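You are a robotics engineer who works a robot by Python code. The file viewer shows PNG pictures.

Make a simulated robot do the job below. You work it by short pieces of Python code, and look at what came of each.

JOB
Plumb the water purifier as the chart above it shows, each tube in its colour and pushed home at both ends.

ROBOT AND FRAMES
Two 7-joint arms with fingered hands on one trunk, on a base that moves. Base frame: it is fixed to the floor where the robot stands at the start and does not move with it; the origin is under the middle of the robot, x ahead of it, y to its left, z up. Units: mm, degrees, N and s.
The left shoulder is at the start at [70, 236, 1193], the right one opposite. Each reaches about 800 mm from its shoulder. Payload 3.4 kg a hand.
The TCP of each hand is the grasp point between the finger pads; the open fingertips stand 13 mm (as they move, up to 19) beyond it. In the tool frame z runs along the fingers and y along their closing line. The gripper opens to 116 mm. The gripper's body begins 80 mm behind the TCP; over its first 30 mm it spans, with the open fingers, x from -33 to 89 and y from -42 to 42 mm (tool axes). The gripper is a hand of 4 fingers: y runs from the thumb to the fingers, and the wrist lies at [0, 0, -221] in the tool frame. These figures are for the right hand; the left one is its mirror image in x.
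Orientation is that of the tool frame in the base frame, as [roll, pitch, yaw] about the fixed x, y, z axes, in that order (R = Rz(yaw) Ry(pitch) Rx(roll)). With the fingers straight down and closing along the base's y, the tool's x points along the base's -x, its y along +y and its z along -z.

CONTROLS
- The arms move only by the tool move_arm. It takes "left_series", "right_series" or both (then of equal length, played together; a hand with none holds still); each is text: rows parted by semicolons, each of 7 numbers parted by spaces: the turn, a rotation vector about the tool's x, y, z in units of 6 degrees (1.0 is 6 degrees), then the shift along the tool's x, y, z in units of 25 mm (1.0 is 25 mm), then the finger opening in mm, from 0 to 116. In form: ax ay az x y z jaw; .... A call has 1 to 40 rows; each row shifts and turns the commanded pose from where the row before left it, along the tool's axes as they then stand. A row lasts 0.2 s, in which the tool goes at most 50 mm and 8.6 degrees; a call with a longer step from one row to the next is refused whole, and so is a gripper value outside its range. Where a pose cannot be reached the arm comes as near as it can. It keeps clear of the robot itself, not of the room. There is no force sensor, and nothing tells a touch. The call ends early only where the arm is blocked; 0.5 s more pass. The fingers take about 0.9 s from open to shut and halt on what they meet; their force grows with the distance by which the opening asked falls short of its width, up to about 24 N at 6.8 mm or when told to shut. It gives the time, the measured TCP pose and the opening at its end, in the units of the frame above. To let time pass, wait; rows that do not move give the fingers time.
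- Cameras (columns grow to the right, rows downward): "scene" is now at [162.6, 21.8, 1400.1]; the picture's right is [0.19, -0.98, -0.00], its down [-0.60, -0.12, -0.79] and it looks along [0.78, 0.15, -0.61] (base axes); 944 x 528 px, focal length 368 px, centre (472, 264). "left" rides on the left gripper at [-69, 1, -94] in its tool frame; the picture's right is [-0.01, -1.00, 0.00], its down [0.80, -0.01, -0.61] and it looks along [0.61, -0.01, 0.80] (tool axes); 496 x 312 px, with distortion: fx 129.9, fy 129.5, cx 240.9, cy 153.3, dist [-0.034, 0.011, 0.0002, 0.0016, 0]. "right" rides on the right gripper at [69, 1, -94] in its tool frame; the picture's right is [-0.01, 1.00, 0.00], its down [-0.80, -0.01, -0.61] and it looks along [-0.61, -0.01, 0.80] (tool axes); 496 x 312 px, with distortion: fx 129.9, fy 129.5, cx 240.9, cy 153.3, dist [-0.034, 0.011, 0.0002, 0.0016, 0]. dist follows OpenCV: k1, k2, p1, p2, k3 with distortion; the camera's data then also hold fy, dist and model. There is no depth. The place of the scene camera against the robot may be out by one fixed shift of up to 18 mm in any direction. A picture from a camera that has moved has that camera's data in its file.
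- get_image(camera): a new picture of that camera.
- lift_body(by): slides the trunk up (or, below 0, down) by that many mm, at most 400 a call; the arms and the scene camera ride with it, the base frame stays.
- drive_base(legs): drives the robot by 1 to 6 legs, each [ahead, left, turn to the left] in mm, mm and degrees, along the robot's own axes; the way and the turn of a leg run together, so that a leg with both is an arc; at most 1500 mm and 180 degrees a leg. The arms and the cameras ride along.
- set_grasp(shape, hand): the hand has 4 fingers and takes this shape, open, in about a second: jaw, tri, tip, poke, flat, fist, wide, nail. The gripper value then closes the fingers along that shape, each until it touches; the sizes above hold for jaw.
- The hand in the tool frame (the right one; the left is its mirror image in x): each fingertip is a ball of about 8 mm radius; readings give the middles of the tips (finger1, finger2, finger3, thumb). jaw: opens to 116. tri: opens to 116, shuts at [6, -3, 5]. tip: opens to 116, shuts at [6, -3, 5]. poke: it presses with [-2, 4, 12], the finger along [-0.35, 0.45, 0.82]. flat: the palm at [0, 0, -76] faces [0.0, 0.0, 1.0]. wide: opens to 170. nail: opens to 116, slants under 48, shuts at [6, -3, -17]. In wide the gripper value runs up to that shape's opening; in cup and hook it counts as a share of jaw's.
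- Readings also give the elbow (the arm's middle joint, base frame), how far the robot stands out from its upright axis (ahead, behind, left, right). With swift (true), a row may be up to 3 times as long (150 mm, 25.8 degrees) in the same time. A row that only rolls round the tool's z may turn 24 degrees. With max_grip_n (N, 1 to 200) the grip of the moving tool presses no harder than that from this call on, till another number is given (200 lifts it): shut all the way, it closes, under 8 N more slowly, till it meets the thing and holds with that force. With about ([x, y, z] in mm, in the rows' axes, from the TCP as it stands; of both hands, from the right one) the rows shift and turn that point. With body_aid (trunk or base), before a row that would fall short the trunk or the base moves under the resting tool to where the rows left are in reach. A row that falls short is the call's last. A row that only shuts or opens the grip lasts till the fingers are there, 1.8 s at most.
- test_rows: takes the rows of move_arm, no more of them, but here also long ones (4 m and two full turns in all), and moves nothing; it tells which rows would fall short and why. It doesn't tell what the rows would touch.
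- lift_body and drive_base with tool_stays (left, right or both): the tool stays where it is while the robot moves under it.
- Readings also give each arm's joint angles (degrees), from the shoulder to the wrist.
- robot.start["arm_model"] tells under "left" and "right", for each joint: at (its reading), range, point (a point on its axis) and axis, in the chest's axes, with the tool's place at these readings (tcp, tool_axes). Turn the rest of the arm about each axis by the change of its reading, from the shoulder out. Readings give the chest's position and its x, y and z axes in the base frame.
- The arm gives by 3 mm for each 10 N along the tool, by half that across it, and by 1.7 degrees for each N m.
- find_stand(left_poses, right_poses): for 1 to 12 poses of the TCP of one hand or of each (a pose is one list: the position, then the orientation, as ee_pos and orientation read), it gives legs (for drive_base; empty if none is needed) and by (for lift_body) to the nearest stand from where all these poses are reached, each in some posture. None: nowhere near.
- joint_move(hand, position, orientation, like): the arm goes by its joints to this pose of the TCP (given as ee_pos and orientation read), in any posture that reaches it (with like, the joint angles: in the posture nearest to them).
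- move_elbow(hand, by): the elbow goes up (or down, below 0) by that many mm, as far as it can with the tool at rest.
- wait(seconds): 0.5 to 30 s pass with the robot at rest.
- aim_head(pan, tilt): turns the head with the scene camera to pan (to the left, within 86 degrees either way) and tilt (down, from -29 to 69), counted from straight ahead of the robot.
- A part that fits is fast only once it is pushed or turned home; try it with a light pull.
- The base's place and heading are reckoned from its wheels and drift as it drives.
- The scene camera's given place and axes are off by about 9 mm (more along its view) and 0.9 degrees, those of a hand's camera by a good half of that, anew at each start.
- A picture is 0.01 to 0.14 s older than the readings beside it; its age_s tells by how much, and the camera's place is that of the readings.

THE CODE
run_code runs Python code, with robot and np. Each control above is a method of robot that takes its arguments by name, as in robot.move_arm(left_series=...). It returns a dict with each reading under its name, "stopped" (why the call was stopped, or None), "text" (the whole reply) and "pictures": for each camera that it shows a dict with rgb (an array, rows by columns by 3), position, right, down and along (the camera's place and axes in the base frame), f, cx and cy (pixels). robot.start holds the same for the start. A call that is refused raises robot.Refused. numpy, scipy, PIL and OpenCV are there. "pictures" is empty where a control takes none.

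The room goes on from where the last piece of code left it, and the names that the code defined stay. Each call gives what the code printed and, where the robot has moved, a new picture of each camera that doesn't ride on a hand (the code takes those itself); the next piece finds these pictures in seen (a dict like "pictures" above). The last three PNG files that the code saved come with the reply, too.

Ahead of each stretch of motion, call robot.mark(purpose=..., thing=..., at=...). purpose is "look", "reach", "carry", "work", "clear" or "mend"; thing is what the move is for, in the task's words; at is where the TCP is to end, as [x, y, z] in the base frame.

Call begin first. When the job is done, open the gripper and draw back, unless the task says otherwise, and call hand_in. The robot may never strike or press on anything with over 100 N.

Request:
begin()

```text
The code runs in /workdir/runs/start0.
t: 0.0
left_ee_pos: [513.3, 267.9, 1254.7]
left_orientation: [179.9, -0.1, -179.9]
left_width: 116.0
left_shape: jaw
left_fingertips: [[-18.7, 65.8, 4.7], [18.4, 65.5, 4.9], [18.2, -65.7, 4.2], [-18.9, -65.5, 5.0]]
left_joint angles: [128.3, 35.7, -100.3, 61.9, -67.8, 115.2, -61.6]
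left_elbow: [259.1, 375.1, 1338.4]
right_ee_pos: [375.2, -168.1, 1277.1]
right_orientation: [179.9, 0.2, 179.8]
right_width: 115.8
right_shape: jaw
right_fingertips: [[18.8, 65.8, 5.1], [-18.9, 66.1, 4.8], [-19.1, -65.3, 5.7], [19.1, -65.9, 4.9]]
right_joint angles: [-16.7, 146.5, 52.9, 94.3, -34.0, 100.6, 135.9]
right_elbow: [158.4, -370.6, 1418.4]
trunk travel left (down, up): [-700.0, 240.0]
robot x, y, heading: [2.5, -0.2, 0.0]
stands out: [609.0, 263.0, 440.0, 445.0]
chest position: [2.6, -0.0, 1192.5]
chest axes: [[1.0, 0.0, -0.0025], [0.0, 1.0, -0.0002], [0.0025, 0.0002, 1.0]]
head pan, tilt: [11.1, 37.3]
at 0 s; pictures: scene
```

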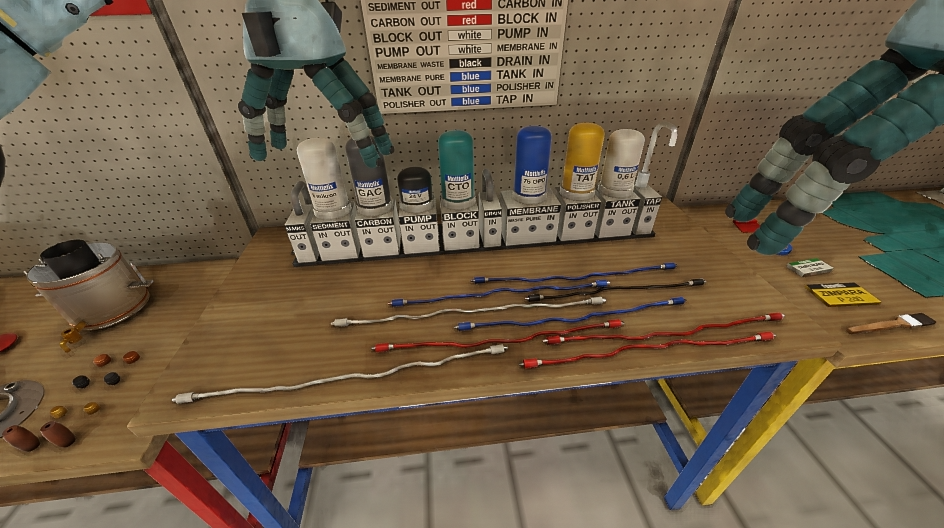

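```python
import cv2, json
from PIL import Image
print(robot.start.keys())
for k,v in robot.start.items():
    if k not in ('pictures','text'): print(k, v)
p=robot.start['pictures']['scene']
print({k:v for k,v in p.items() if k!='rgb'})
def save(rgb,name,box=None,s=1):
    if box: rgb=rgb[box[1]:box[3],box[0]:box[2]]
    im=Image.fromarray(rgb); im=im.resize((int(im.width*s),int(im.height*s)),Image.LANCZOS); im.save(name)
save(p['rgb'],'a.png',(270,100,700,290),4)
save(p['rgb'],'b.png',(150,240,820,420),2.5)
print([m for m in dir(robot) if not m.startswith('_')])
```

```text
dict_keys(['stopped', 'text', 't', 'left_ee_pos', 'left_orientation', 'left_width', 'left_shape', 'left_fingertips', 'left_joint angles', 'left_elbow', 'right_ee_pos', 'right_orientation', 'right_width', 'right_shape', 'right_fingertips', 'right_joint angles', 'right_elbow', 'trunk travel left (down, up)', 'robot x, y, heading', 'stands out', 'chest position', 'chest axes', 'head pan, tilt', 'pictures', 'arm_model'])
stopped None
t 0.0
left_ee_pos [513.3, 267.9, 1254.7]
left_orientation [179.9, -0.1, -179.9]
left_width 116.0
left_shape jaw
left_fingertips [[-18.7, 65.8, 4.7], [18.4, 65.5, 4.9], [18.2, -65.7, 4.2], [-18.9, -65.5, 5.0]]
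left_joint angles [128.3, 35.7, -100.3, 61.9, -67.8, 115.2, -61.6]
left_elbow [259.1, 375.1, 1338.4]
right_ee_pos [375.2, -168.1, 1277.1]
right_orientation [179.9, 0.2, 179.8]
right_width 115.8
right_shape jaw
right_fingertips [[18.8, 65.8, 5.1], [-18.9, 66.1, 4.8], [-19.1, -65.3, 5.7], [19.1, -65.9, 4.9]]
right_joint angles [-16.7, 146.5, 52.9, 94.3, -34.0, 100.6, 135.9]
right_elbow [158.4, -370.6, 1418.4]
trunk travel left (down, up) [-700.0, 240.0]
robot x, y, heading [2.5, -0.2, 0.0]
stands out [609.0, 263.0, 440.0, 445.0]
chest position [2.6, -0.0, 1192.5]
chest axes [[1.0, 0.0, -0.0025], [0.0, 1.0, -0.0002], [0.0025, 0.0002, 1.0]]
head pan, tilt [11.1, 37.3]
arm_model {'left': {'at': [128.34, 35.67, -100.34, 61.85, -67.75, 115.21, -61.58], 'range': [[-66.0, 170.0], [-23.0, 147.0], [-147.0, 147.0], [2.0, 144.0], [-164.0, 164.0], [-115.0, 115.0], [-172.0, 172.0]], 'point': [[67.0, 168.9, 0.3], [67.0, 235.8, 0.3], [119.2, 283.7, 41.8], [257.0, 372.4, 144.8], [342.7, 356.2, 196.3], [506.6, 267.5, 284.9], [506.9, 267.5, 229.9]], 'axis': [[0.0, -1.0, -0.0002], [-0.6222, -0.0002, 0.7828], [-0.636, -0.583, -0.5056], [0.5302, 0.1461, -0.8352], [-0.7945, 0.4297, -0.4292], [0.4749, 0.88, 0.002], [-0.0041, -0.0001, 1.0]], 'slides': [False, False, False, False, False, False, False], 'tcp': [507.5, 267.5, 63.5], 'tool_axes': [[-1.0, -0.0012, -0.0041], [-0.0012, 1.0, 0.0001], [0.0041, 0.0001, -1.0]]}, 'right': {'at': [-16.68, 146.5, 52.87, 94.27, -34.01, 100.63, 135.91], 'range': [[-66.0, 170.0], [-23.0, 147.0], [-147.0, 147.0], [2.0, 144.0], [-164.0, 164.0], [-115.0, 115.0], [-172.0, 172.0]], 'point': [[67.0, -169.5, 0.2], [67.0, -236.4, 0.2], [86.5, -281.7, 65.8], [152.1, -368.3, 226.0], [226.9, -314.3, 267.8], [368.1, -169.0, 307.0], [368.4, -168.9, 252.0]], 'axis': [[0.0, -1.0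, -0.0002], [-0.9586, -0.0001, 0.2846], [0.2374, -0.5521, 0.7993], [-0.6694, 0.5033, 0.5464], [0.6843, 0.704, 0.1899], [-0.7166, 0.6975, -0.0034], [0.0062, 0.0016, -1.0]], 'slides': [False, False, False, False, False, False, False], 'tcp': [369.5, -168.6, 85.6], 'tool_axes': [[-1.0, 0.0024, -0.0062], [0.0024, 1.0, 0.0016], [0.0062, 0.0016, -1.0]]}}
{'position': array([ 162.6,   21.8, 1400.1]), 'right': array([ 1.928e-01, -9.812e-01, -3.000e-04]), 'down': array([-0.597 , -0.1171, -0.7937]), 'along': array([ 0.7787,  0.1532, -0.6083]), 'f': 368.4, 'cx': 472.0, 'cy': 264.0, 'age_s': 0.079}
['Refused', 'start']
at 0 s; pictures: a.png, b.png
```

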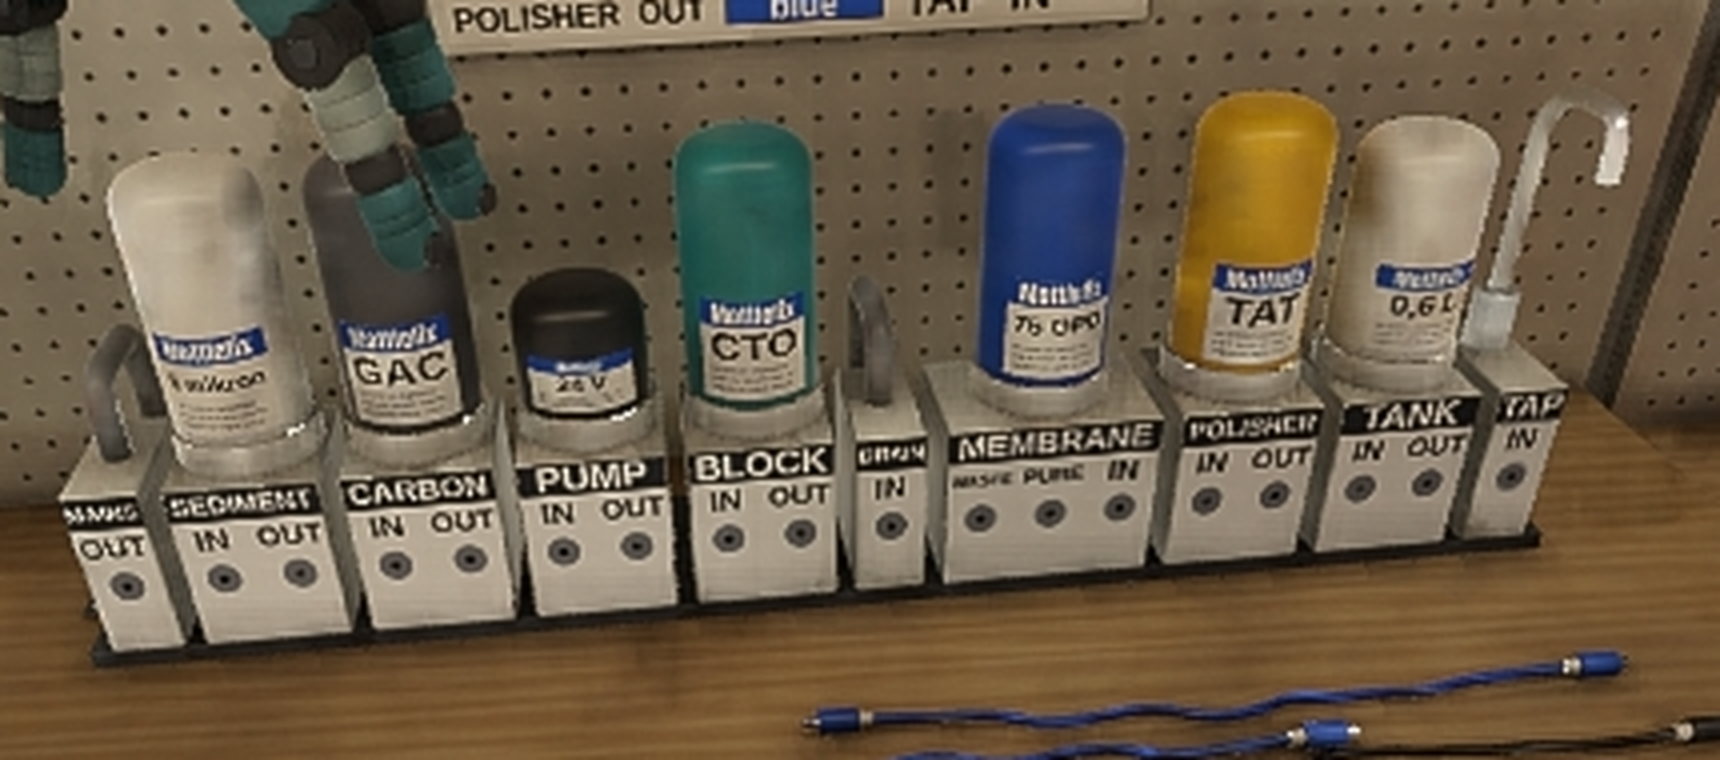

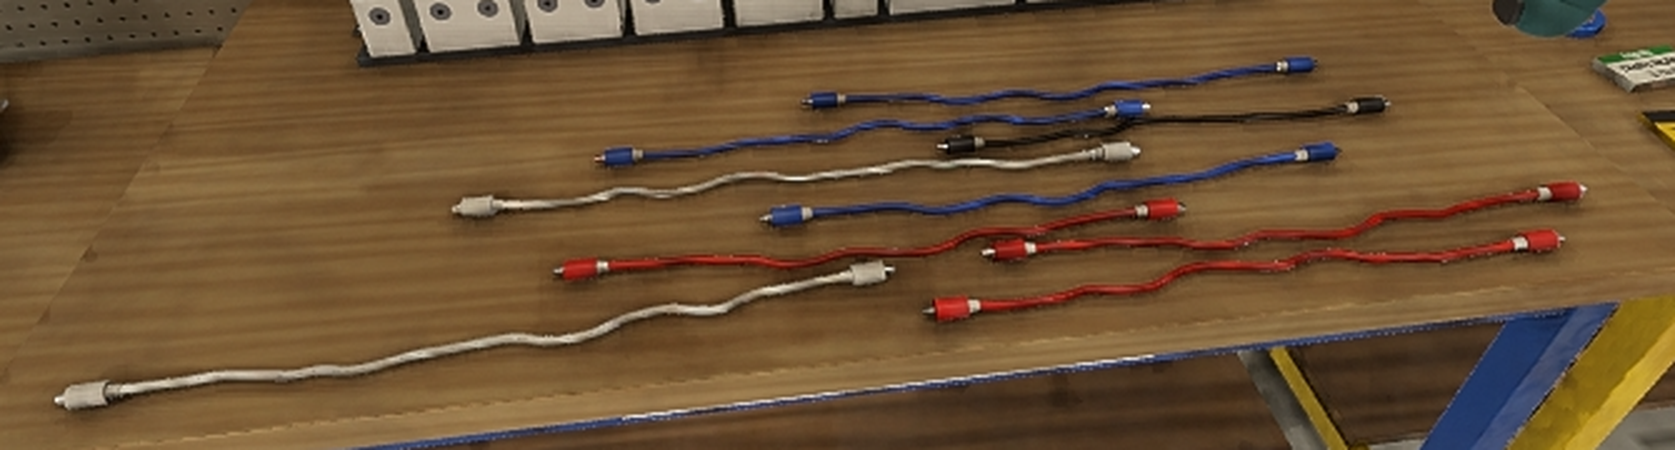

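```python
P0=p
def img(c):
    r=robot.get_image(camera=c); return r['pictures'][c]
L0=img('left'); R0=img('right')
print({k:v for k,v in L0.items() if k!='rgb'})
save(np.hstack([L0['rgb'],R0['rgb']]),'a.png',None,2)
robot.mark(purpose="look",thing="chart above the water purifier",at=[513,268,1255])
r=robot.aim_head(pan=11,tilt=15)
print(r['text'])
P1=img('scene')
save(P1['rgb'],'b.png',(330,30,630,300),4)
```

```text
{'position': array([ 583.2,  267.7, 1347.8]), 'right': array([ 0.0085, -0.9999,  0.0013]), 'down': array([-0.7946, -0.0059,  0.6072]), 'along': array([-0.6071, -0.0062, -0.7945]), 'f': 129.9, 'cx': 240.9, 'cy': 153.3, 'fy': 129.5, 'dist': array([-0.034 ,  0.011 ,  0.0002,  0.0016,  0.    ]), 'model': 'radial', 'age_s': 0.08}
t: 1.3
left_ee_pos: [513.6, 267.9, 1254.5]
left_orientation: [179.9, -0.1, -179.9]
left_width: 116.0
left_shape: jaw
left_fingertips: [[-18.7, 65.8, 4.7], [18.4, 65.5, 4.9], [18.2, -65.7, 4.2], [-18.9, -65.5, 5.0]]
left_joint angles: [128.3, 35.6, -100.3, 61.7, -67.8, 115.2, -61.6]
left_elbow: [260.5, 375.2, 1335.9]
right_ee_pos: [375.1, -168.1, 1277.4]
right_orientation: [179.9, 0.1, 179.8]
right_width: 115.8
right_shape: jaw
right_fingertips: [[18.8, 65.8, 5.1], [-18.9, 66.1, 4.8], [-19.1, -65.3, 5.7], [19.1, -65.9, 4.9]]
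right_joint angles: [-16.7, 146.5, 52.9, 94.2, -34.0, 100.7, 135.9]
right_elbow: [158.4, -370.6, 1418.4]
trunk travel left (down, up): [-700.0, 240.0]
robot x, y, heading: [2.5, -0.2, 0.0]
stands out: [610.0, 263.0, 440.0, 444.0]
chest position: [2.6, -0.0, 1192.5]
chest axes: [[1.0, 0.0, -0.0025], [0.0, 1.0, -0.0002], [0.0025, 0.0002, 1.0]]
head pan, tilt: [10.9, 15.1]
at 1 s; pictures: scene, a.png, b.png
```

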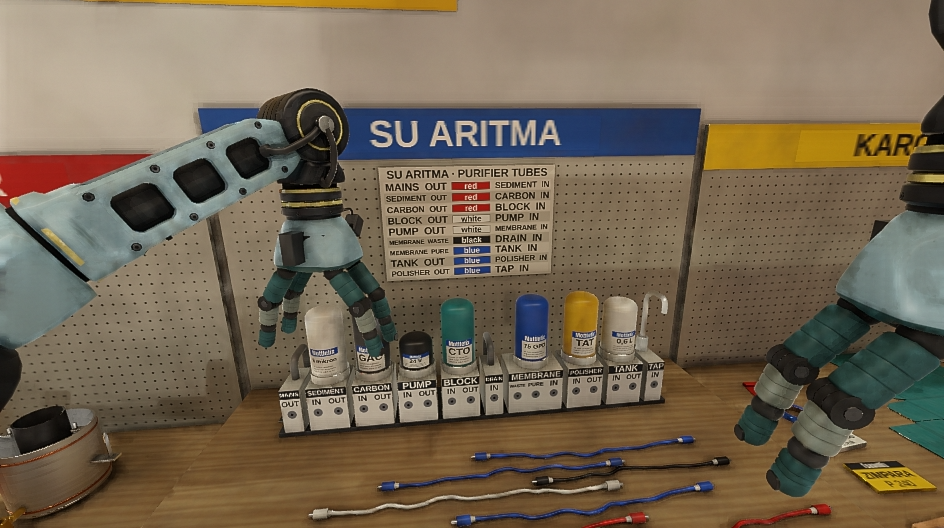

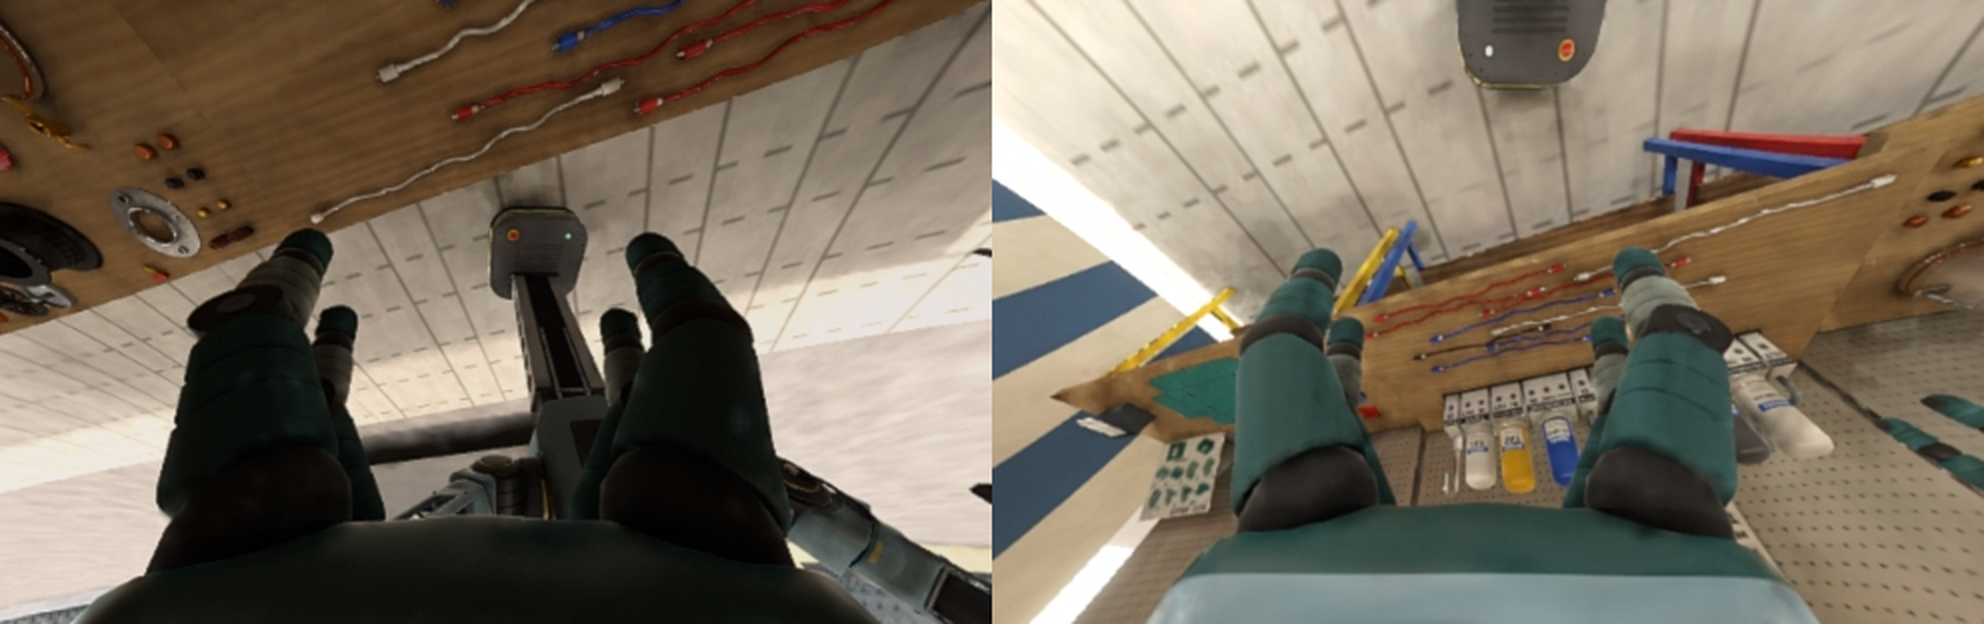

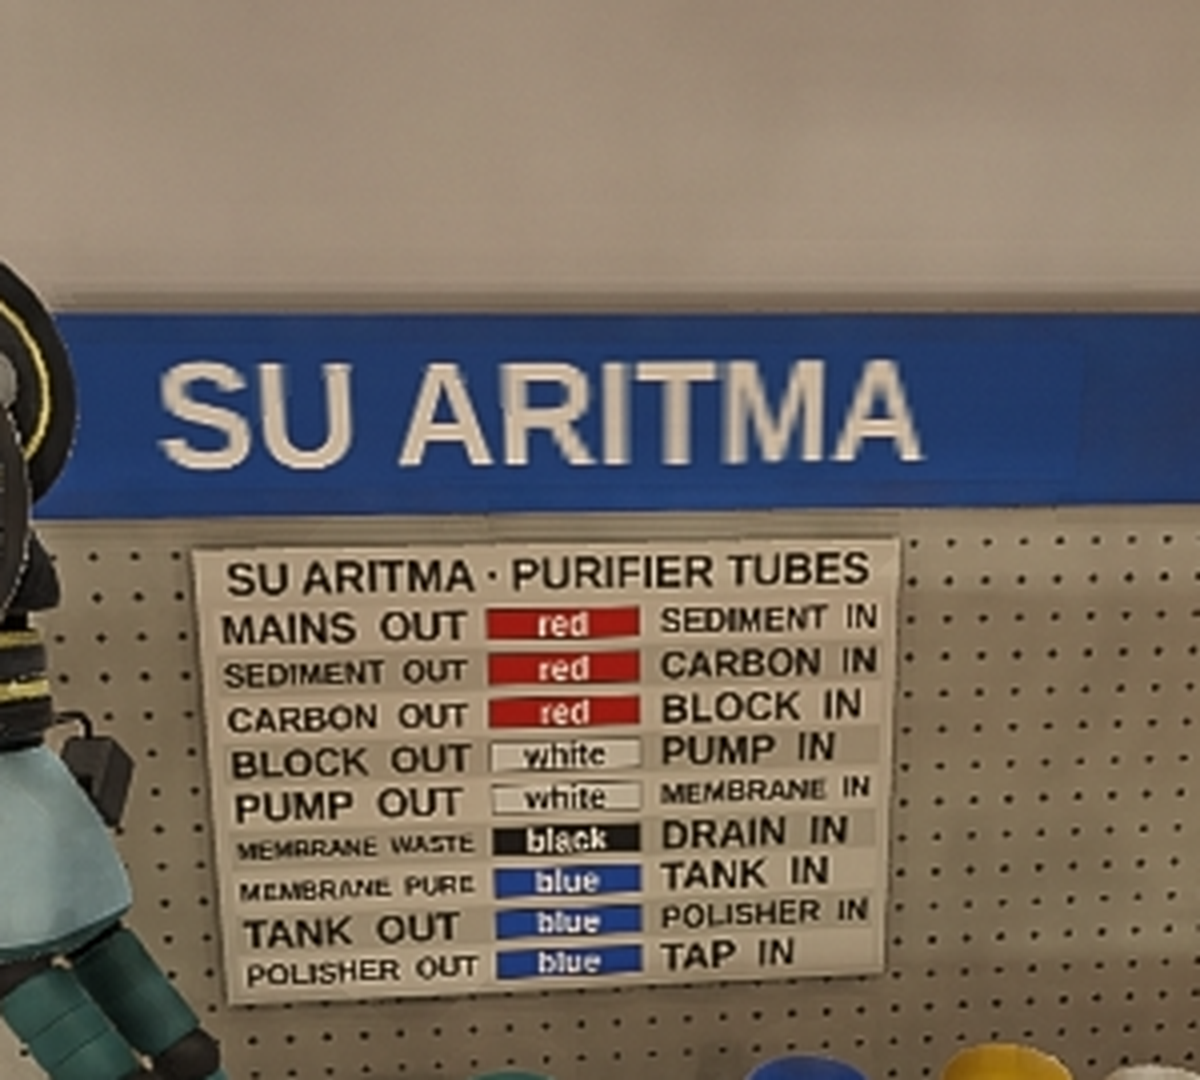

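```python
from scipy.spatial.transform import Rotation as Rot
from scipy.optimize import least_squares
np.set_printoptions(precision=2,suppress=True,linewidth=160)
def camR(c):
    M=np.array([c['right'],c['down'],c['along']],float).T
    u,_,vt=np.linalg.svd(M); return u@vt
def K(c): return np.array([[c['f'],0,c['cx']],[0,c.get('fy',c['f']),c['cy']],[0,0,1.]])
def ray(c,uv):
    if 'dist' in c:
        n=cv2.undistortPointsIter(np.array([[uv]],float),K(c),np.array(c['dist']),None,None,(3,50,1e-9))[0,0]
    else: n=[(uv[0]-c['cx'])/c['f'],(uv[1]-c['cy'])/c['f']]
    d=camR(c)@np.array([n[0],n[1],1]); return d/np.linalg.norm(d)
def proj(c,X):
    X=np.atleast_2d(X).astype(float); q=(X-c['position'])@camR(c)
    x=q[:,0]/q[:,2]; y=q[:,1]/q[:,2]
    if 'dist' in c:
        k1,k2,p1,p2,k3=c['dist']; r2=x*x+y*y; g=1+k1*r2+k2*r2*r2+k3*r2**3
        x,y=x*g+2*p1*x*y+p2*(r2+2*x*x), y*g+p1*(r2+2*y*y)+2*p2*x*y
    return np.stack([c['f']*x+c['cx'],c.get('fy',c['f'])*y+c['cy']],1).squeeze()
def onz(c,uv,z):
    d=ray(c,uv); return c['position']+d*(z-c['position'][2])/d[2]
def tri(obs):
    A=np.zeros((3,3));b=np.zeros(3)
    for c,uv in obs:
        d=ray(c,uv); M=np.eye(3)-np.outer(d,d); A+=M; b+=M@c['position']
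    X=np.linalg.solve(A,b); return X,[np.round(proj(c,X)-uv,1) for c,uv in obs]
# plugs centre in scene P0 / left cam
def b2(u,v): return (150+u/2.5-.3,240+v/2.5-.3)
def l2(u,v): return (u/2-.25,v/2-.25)
def r2(u,v): return (u/2-496-.25,v/2-.25)
print(tri([(P0,b2(85,395)),(L0,l2(318,217)),(R0,r2(1882,183))]))
print(tri([(P0,b2(476,207)),(L0,l2(388,73)),(R0,r2(1715,280))]))
print(tri([(P0,b2(579,269)),(L0,l2(463,114))]))
print(tri([(P0,b2(870,273)),(L0,l2(611,87))]))
print(tri([(P0,b2(952,308)),(L0,l2(647,105)),(R0,r2(1556,269))]))
print(tri([(P0,b2(787,216)),(L0,l2(567,42))]))
save(R0['rgb'],'a.png',(170,110,460,260),6)
print({k:v for k,v in P1.items() if k!='rgb'})
```

```text
(array([421.44, 577.14, 850.51]), [array([-5.3, -5.2]), array([ 1.3, -0.3]), array([-2.6, -1.2])])
(array([631.19, 399.79, 846.94]), [array([-4.1, -2.7]), array([ 1.8, -0.7]), array([-1.1, -0.9])])
(array([584.62, 291.36, 838.27]), [array([-4. ,  0.8]), array([ 2.1, -1.4])])
(array([620.07,  67.69, 841.13]), [array([-3. ,  1.6]), array([ 2.3, -1.4])])
(array([596.68,   9.75, 851.81]), [array([-5.9, -1.3]), array([ 2.3, -0.3]), array([-1.3, -0.6])])
(array([668.56, 143.31, 837.72]), [array([-3. ,  1.4]), array([ 2.4, -1.8])])
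{'position': array([ 174.5,   23.7, 1446.1]), 'right': array([ 0.19, -0.98, -0.  ]), 'down': array([-0.26, -0.05, -0.96]), 'along': array([ 0.95,  0.18, -0.26]), 'f': 368.4, 'cx': 472.0, 'cy': 264.0, 'age_s': 0.103}
at 1 s; pictures: a.png
```

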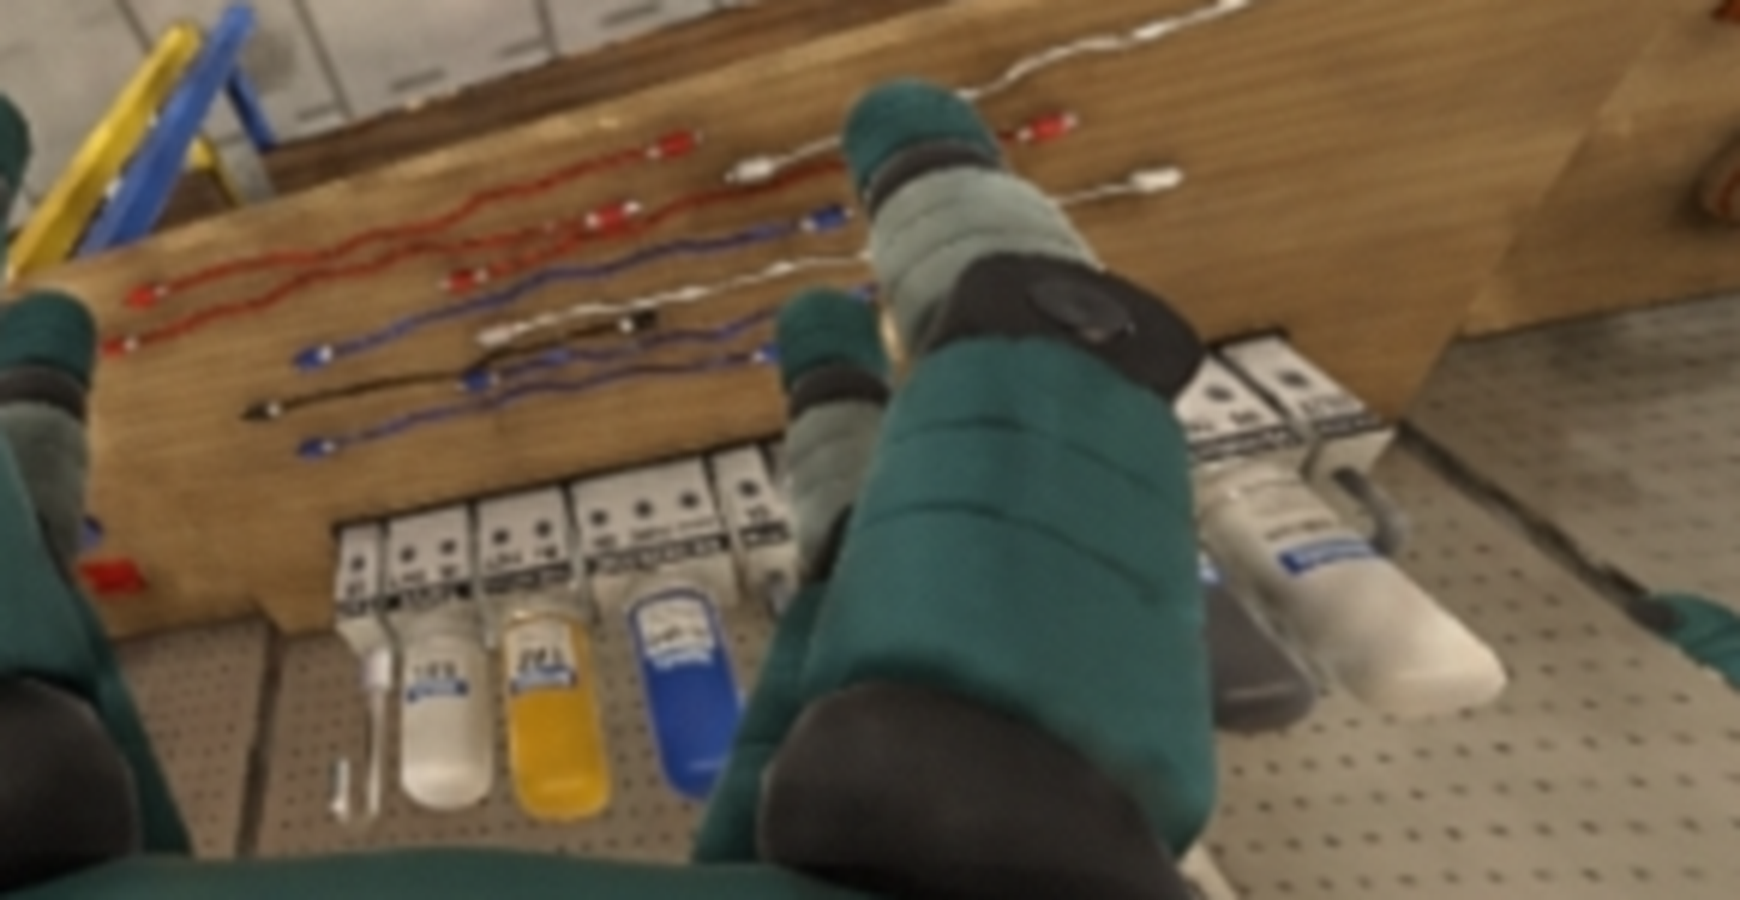

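```python
def a4(u,v): return (270+u/4-.375,100+v/4-.375)
ports_px=[a4(*x) for x in [(127,586),(224,578),(300,572),(396,565),(470,559),(563,551),(636,546),(729,539),(800,533),(890,526),(980,518),(1050,513),(1119,507),(1207,500),(1275,495),(1359,488),(1426,483),(1510,476)]]
def r6(u,v): return (170+u/6-.42,110+v/6-.42)
for i,uv in {0:(1293,378),1:(1217,393),9:(748,488),10:(689,499),11:(643,508),12:(598,517),13:(543,527),14:(500,536),15:(447,546),16:(407,553),17:(358,562)}.items():
    print(i+1,tri([(P0,ports_px[i]),(R0,r6(*uv))]))
plugs_px={'wA':[(85,395),(870,273)],'wB':[(476,207),(1118,151)],'rA':[(952,308),(1543,240)],'rB':[(1010,250),(1566,191)],'rC':[(579,269),(1164,209)],'bA':[(787,216),(1322,152)],'bB':[(618,157),(1130,108)],'bC':[(822,100),(1300,65)],'k':[(958,145),(1371,105)]}
for k,v in plugs_px.items():
    A=[onz(P0,b2(*x),843) for x in v]; print(k,A,np.linalg.norm(A[0]-A[1]), np.degrees(np.arctan2(*(A[0]-A[1])[[1,0]])))
print('base plate',onz(P0,a4(95,665),835),onz(P0,a4(1540,546),835))
print('table edge',onz(P0,(128,428),835),onz(P0,(838,350),835))
for i in range(18): print(i+1,onz(P0,ports_px[i],895))
```

```text
1 (array([773.48, 541.6 , 924.64]), [array([-0.4, -3.1]), array([-0.9, -1.4])])
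2 (array([793.53, 492.59, 922.63]), [array([-0.4, -2.9]), array([-0.7, -1.3])])
10 (array([909.25, 120.04, 929.24]), [array([-0.2, -2. ]), array([-0.3, -0.9])])
11 (array([922.33,  67.52, 932.11]), [array([-0.2, -1.6]), array([-0.2, -0.7])])
12 (array([935.14,  26.68, 932.52]), [array([-0.2, -1.5]), array([-0.2, -0.7])])
13 (array([948.76, -13.89, 932.88]), [array([-0.2, -1.4]), array([-0.2, -0.6])])
14 (array([959.45, -65.54, 936.75]), [array([-0.1, -1.1]), array([-0.1, -0.5])])
15 (array([ 973.06, -106.02,  937.05]), [array([-0.1, -1.2]), array([-0.1, -0.5])])
16 (array([ 991.5 , -156.99,  936.36]), [array([-0.1, -0.9]), array([-0.1, -0.4])])
17 (array([ 998.84, -196.32,  939.63]), [array([-0.1, -0.8]), array([-0.1, -0.3])])
18 (array([1006.33, -244.68,  945.12]), [array([-0.1, -0.6]), array([-0.1, -0.2])])
wA [array([418.22, 567.99, 843.  ]), array([623.49,  62.48, 843.  ])] 545.5971749411372 112.10022162715363
wB [array([629.14, 390.48, 843.  ]), array([ 800.4 , -133.21,  843.  ])] 550.9840270170317 108.10900761757469
rA [array([602.81,  -1.28, 843.  ]), array([ 759.03, -456.45,  843.  ])] 481.22765249097233 108.94260617830182
rB [array([667.23, -42.08, 843.  ]), array([ 822.23, -498.59,  843.  ])] 482.1037179426161 108.75326516335915
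rC [array([584.31, 282.28, 843.  ]), array([ 735.93, -165.35,  843.  ])] 472.60842687011205 108.71219808587173
bA [array([668.7 , 136.99, 843.  ]), array([ 833.64, -309.32,  843.  ])] 475.8092326317312 110.28273827197967
bB [array([708.27, 296.63, 843.  ]), array([ 862.88, -148.34,  843.  ])] 471.06437890759554 109.15990443965418
bC [array([819.06, 135.36, 843.  ]), array([ 962.96, -318.48,  843.  ])] 476.1065882068266 107.59261574864128
k [array([781.07,   5.68, 843.  ]), array([ 910.74, -369.87,  843.  ])] 397.30667924646923 109.04899934455257
base plate [792.28 601.79 835.  ] [1110.04 -312.41  835.  ]
table edge [358.3  619.78 835.  ] [ 754.07 -582.49  835.  ]
1 [799.54 565.6  895.  ]
2 [818.61 512.59 895.  ]
3 [833.48 470.36 895.  ]
4 [851.91 416.06 895.  ]
5 [866.93 373.95 895.  ]
6 [886.54 320.5  895.  ]
7 [900.74 277.54 895.  ]
8 [919.75 222.38 895.  ]
9 [935.19 179.9  895.  ]
10 [954.31 125.21 895.  ]
11 [974.91  69.88 895.  ]
12 [989.66  26.13 895.  ]
13 [1005.68  -17.4   895.  ]
14 [1025.57  -73.67  895.  ]
15 [1040.6  -117.68  895.  ]
16 [1060.47 -172.78  895.  ]
17 [1075.75 -217.2   895.  ]
18 [1096.13 -273.73  895.  ]
at 1 s; pictures: none, as the robot has not moved
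```

```python
h=np.radians(19.0); n=np.array([np.cos(h),np.sin(h)]); t=np.array([-np.sin(h),np.cos(h)])
goal=n*200+t*(-380)
print(goal)
# an arc leg: way along robot's own (turning) axes
th=h
M=np.array([[np.sin(th),-(1-np.cos(th))],[1-np.cos(th),np.sin(th)]])/th
leg=np.linalg.solve(M,goal-np.array([2.5,-0.2])); print(leg)
robot.mark(purpose="reach",thing="blue tube",at=[700,-330,1270])
r=robot.drive_base(legs=[[float(leg[0]),float(leg[1]),19.0]])
print(r['text'])
r=robot.aim_head(pan=0,tilt=45)
r=robot.set_grasp(shape='tip',hand='right')
print(r['text'])
P2=img('scene'); R2=img('right'); L2=img('left')
save(np.hstack([L2['rgb'],R2['rgb']]),'a.png',None,2)
```

```text
[ 312.82 -294.18]
[ 258.73 -342.74]
t: 4.3
left_ee_pos: [702.0, 127.6, 1253.4]
left_orientation: [-180.0, -0.2, -160.7]
left_width: 116.0
left_shape: jaw
left_fingertips: [[-18.7, 65.8, 4.7], [18.4, 65.5, 4.9], [18.2, -65.7, 4.2], [-18.9, -65.5, 5.0]]
left_joint angles: [128.3, 35.6, -100.4, 61.7, -67.8, 115.2, -61.7]
left_elbow: [429.4, 141.6, 1336.3]
right_ee_pos: [717.1, -330.2, 1277.5]
right_orientation: [179.8, 0.1, -160.8]
right_width: 115.8
right_shape: jaw
right_fingertips: [[18.8, 65.8, 5.1], [-18.9, 66.1, 4.8], [-19.1, -65.3, 5.7], [19.1, -65.9, 4.9]]
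right_joint angles: [-16.7, 146.6, 52.8, 94.2, -34.0, 100.7, 135.9]
right_elbow: [572.1, -588.9, 1418.8]
trunk travel left (down, up): [-700.0, 240.0]
robot x, y, heading: [302.3, -293.5, 19.2]
stands out: [611.0, 263.0, 439.0, 445.0]
chest position: [309.2, -294.2, 1193.2]
chest axes: [[0.9438, 0.3304, -0.0031], [-0.3304, 0.9438, 0.0002], [0.003, 0.0008, 1.0]]
head pan, tilt: [10.9, 15.1]
t: 6.6
left_ee_pos: [701.9, 127.8, 1253.5]
left_orientation: [-180.0, -0.1, -160.7]
left_width: 116.0
left_shape: jaw
left_fingertips: [[-18.7, 65.8, 4.7], [18.4, 65.5, 4.9], [18.2, -65.7, 4.2], [-18.9, -65.5, 5.0]]
left_joint angles: [128.3, 35.6, -100.3, 61.7, -67.8, 115.2, -61.6]
left_elbow: [429.4, 141.6, 1336.3]
right_ee_pos: [715.4, -330.4, 1277.1]
right_orientation: [179.8, 0.1, -160.7]
right_width: 115.8
right_shape: tip
right_fingertips: [[18.8, 65.8, 5.1], [-18.9, 66.1, 4.8], [-19.1, -65.3, 5.7], [19.1, -65.9, 4.9]]
right_joint angles: [-16.7, 146.5, 52.9, 94.2, -34.0, 100.7, 135.9]
right_elbow: [572.1, -588.9, 1418.8]
trunk travel left (down, up): [-700.0, 240.0]
robot x, y, heading: [302.3, -293.5, 19.2]
stands out: [610.0, 263.0, 440.0, 444.0]
chest position: [307.1, -293.6, 1194.1]
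chest axes: [[0.9438, 0.3304, -0.0025], [-0.3304, 0.9438, -0.0002], [0.0023, 0.001, 1.0]]
head pan, tilt: [0.0, 45.0]
at 7 s; pictures: scene, a.png
```

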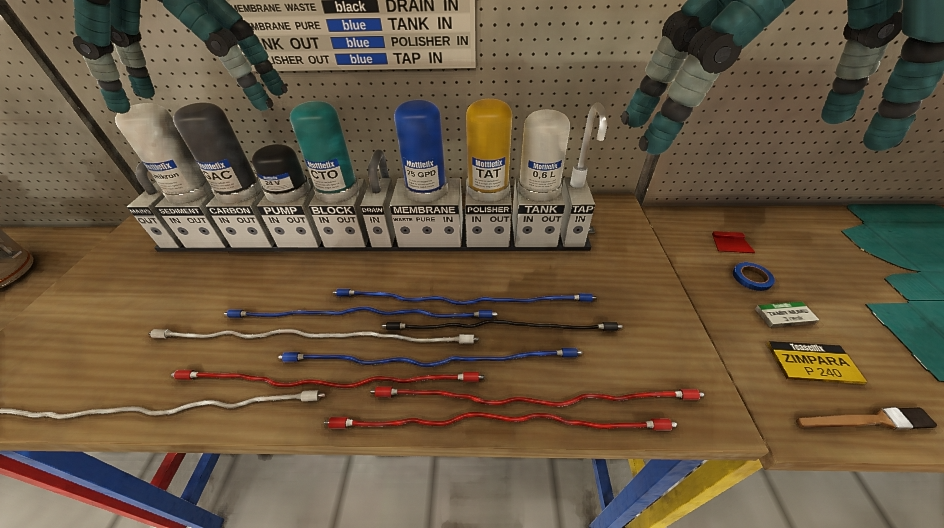

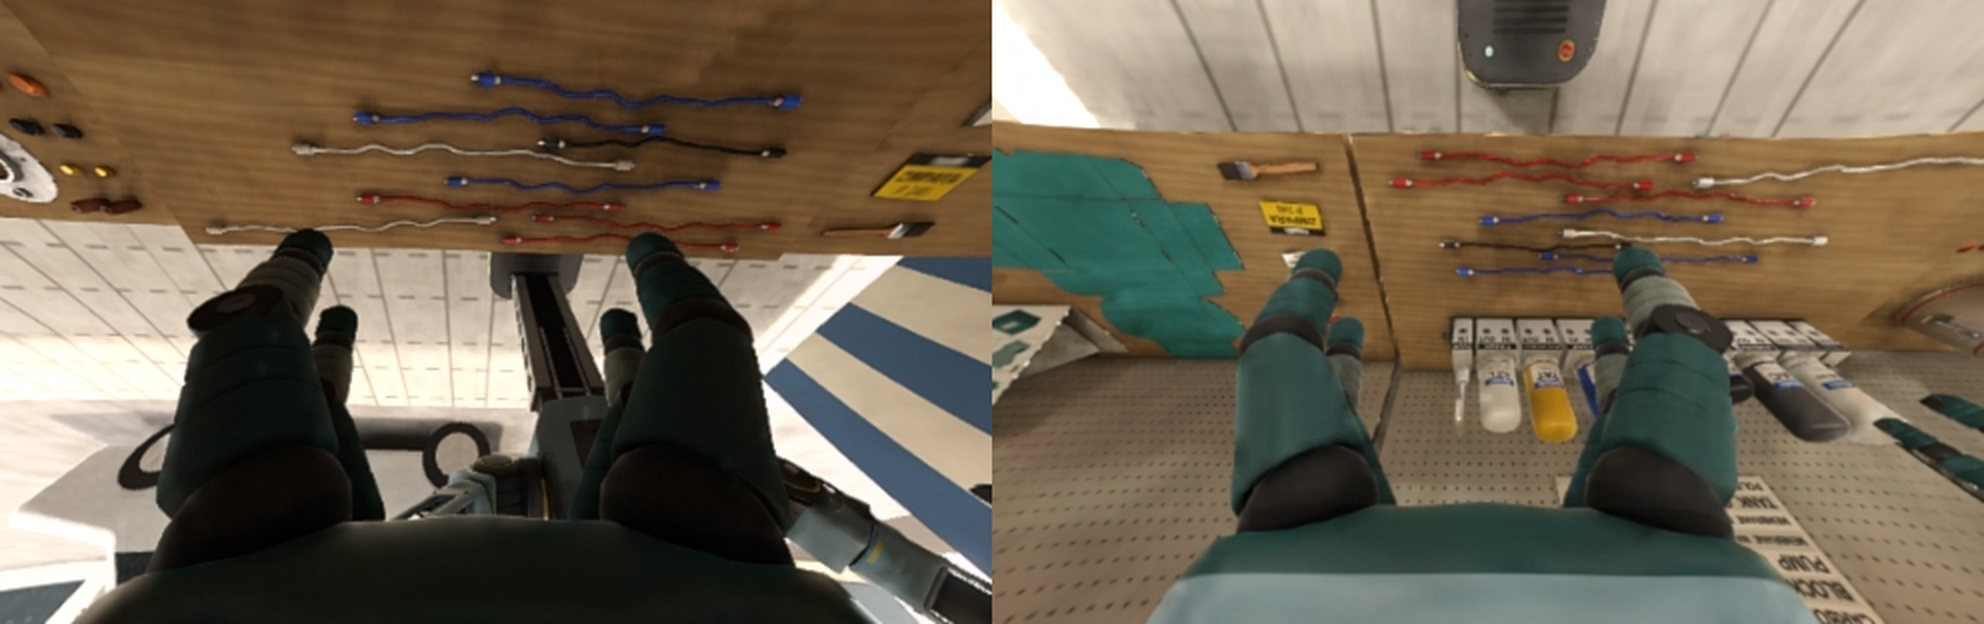

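```python
def stack(c,n=6):
    ps=[img(c) for _ in range(n)]
    q=dict(ps[-1]); q['rgb']=np.mean([x['rgb'] for x in ps],0).round().astype(np.uint8); return q
P2=stack('scene',4)
save(P2['rgb'],'a.png',(265,340,425,440),10)
save(P2['rgb'],'b.png',(355,185,605,260),7)
save(P2['rgb'],'c.png',(540,280,720,440),8)
```

```text
at 7 s; pictures: a.png, b.png, c.png
```

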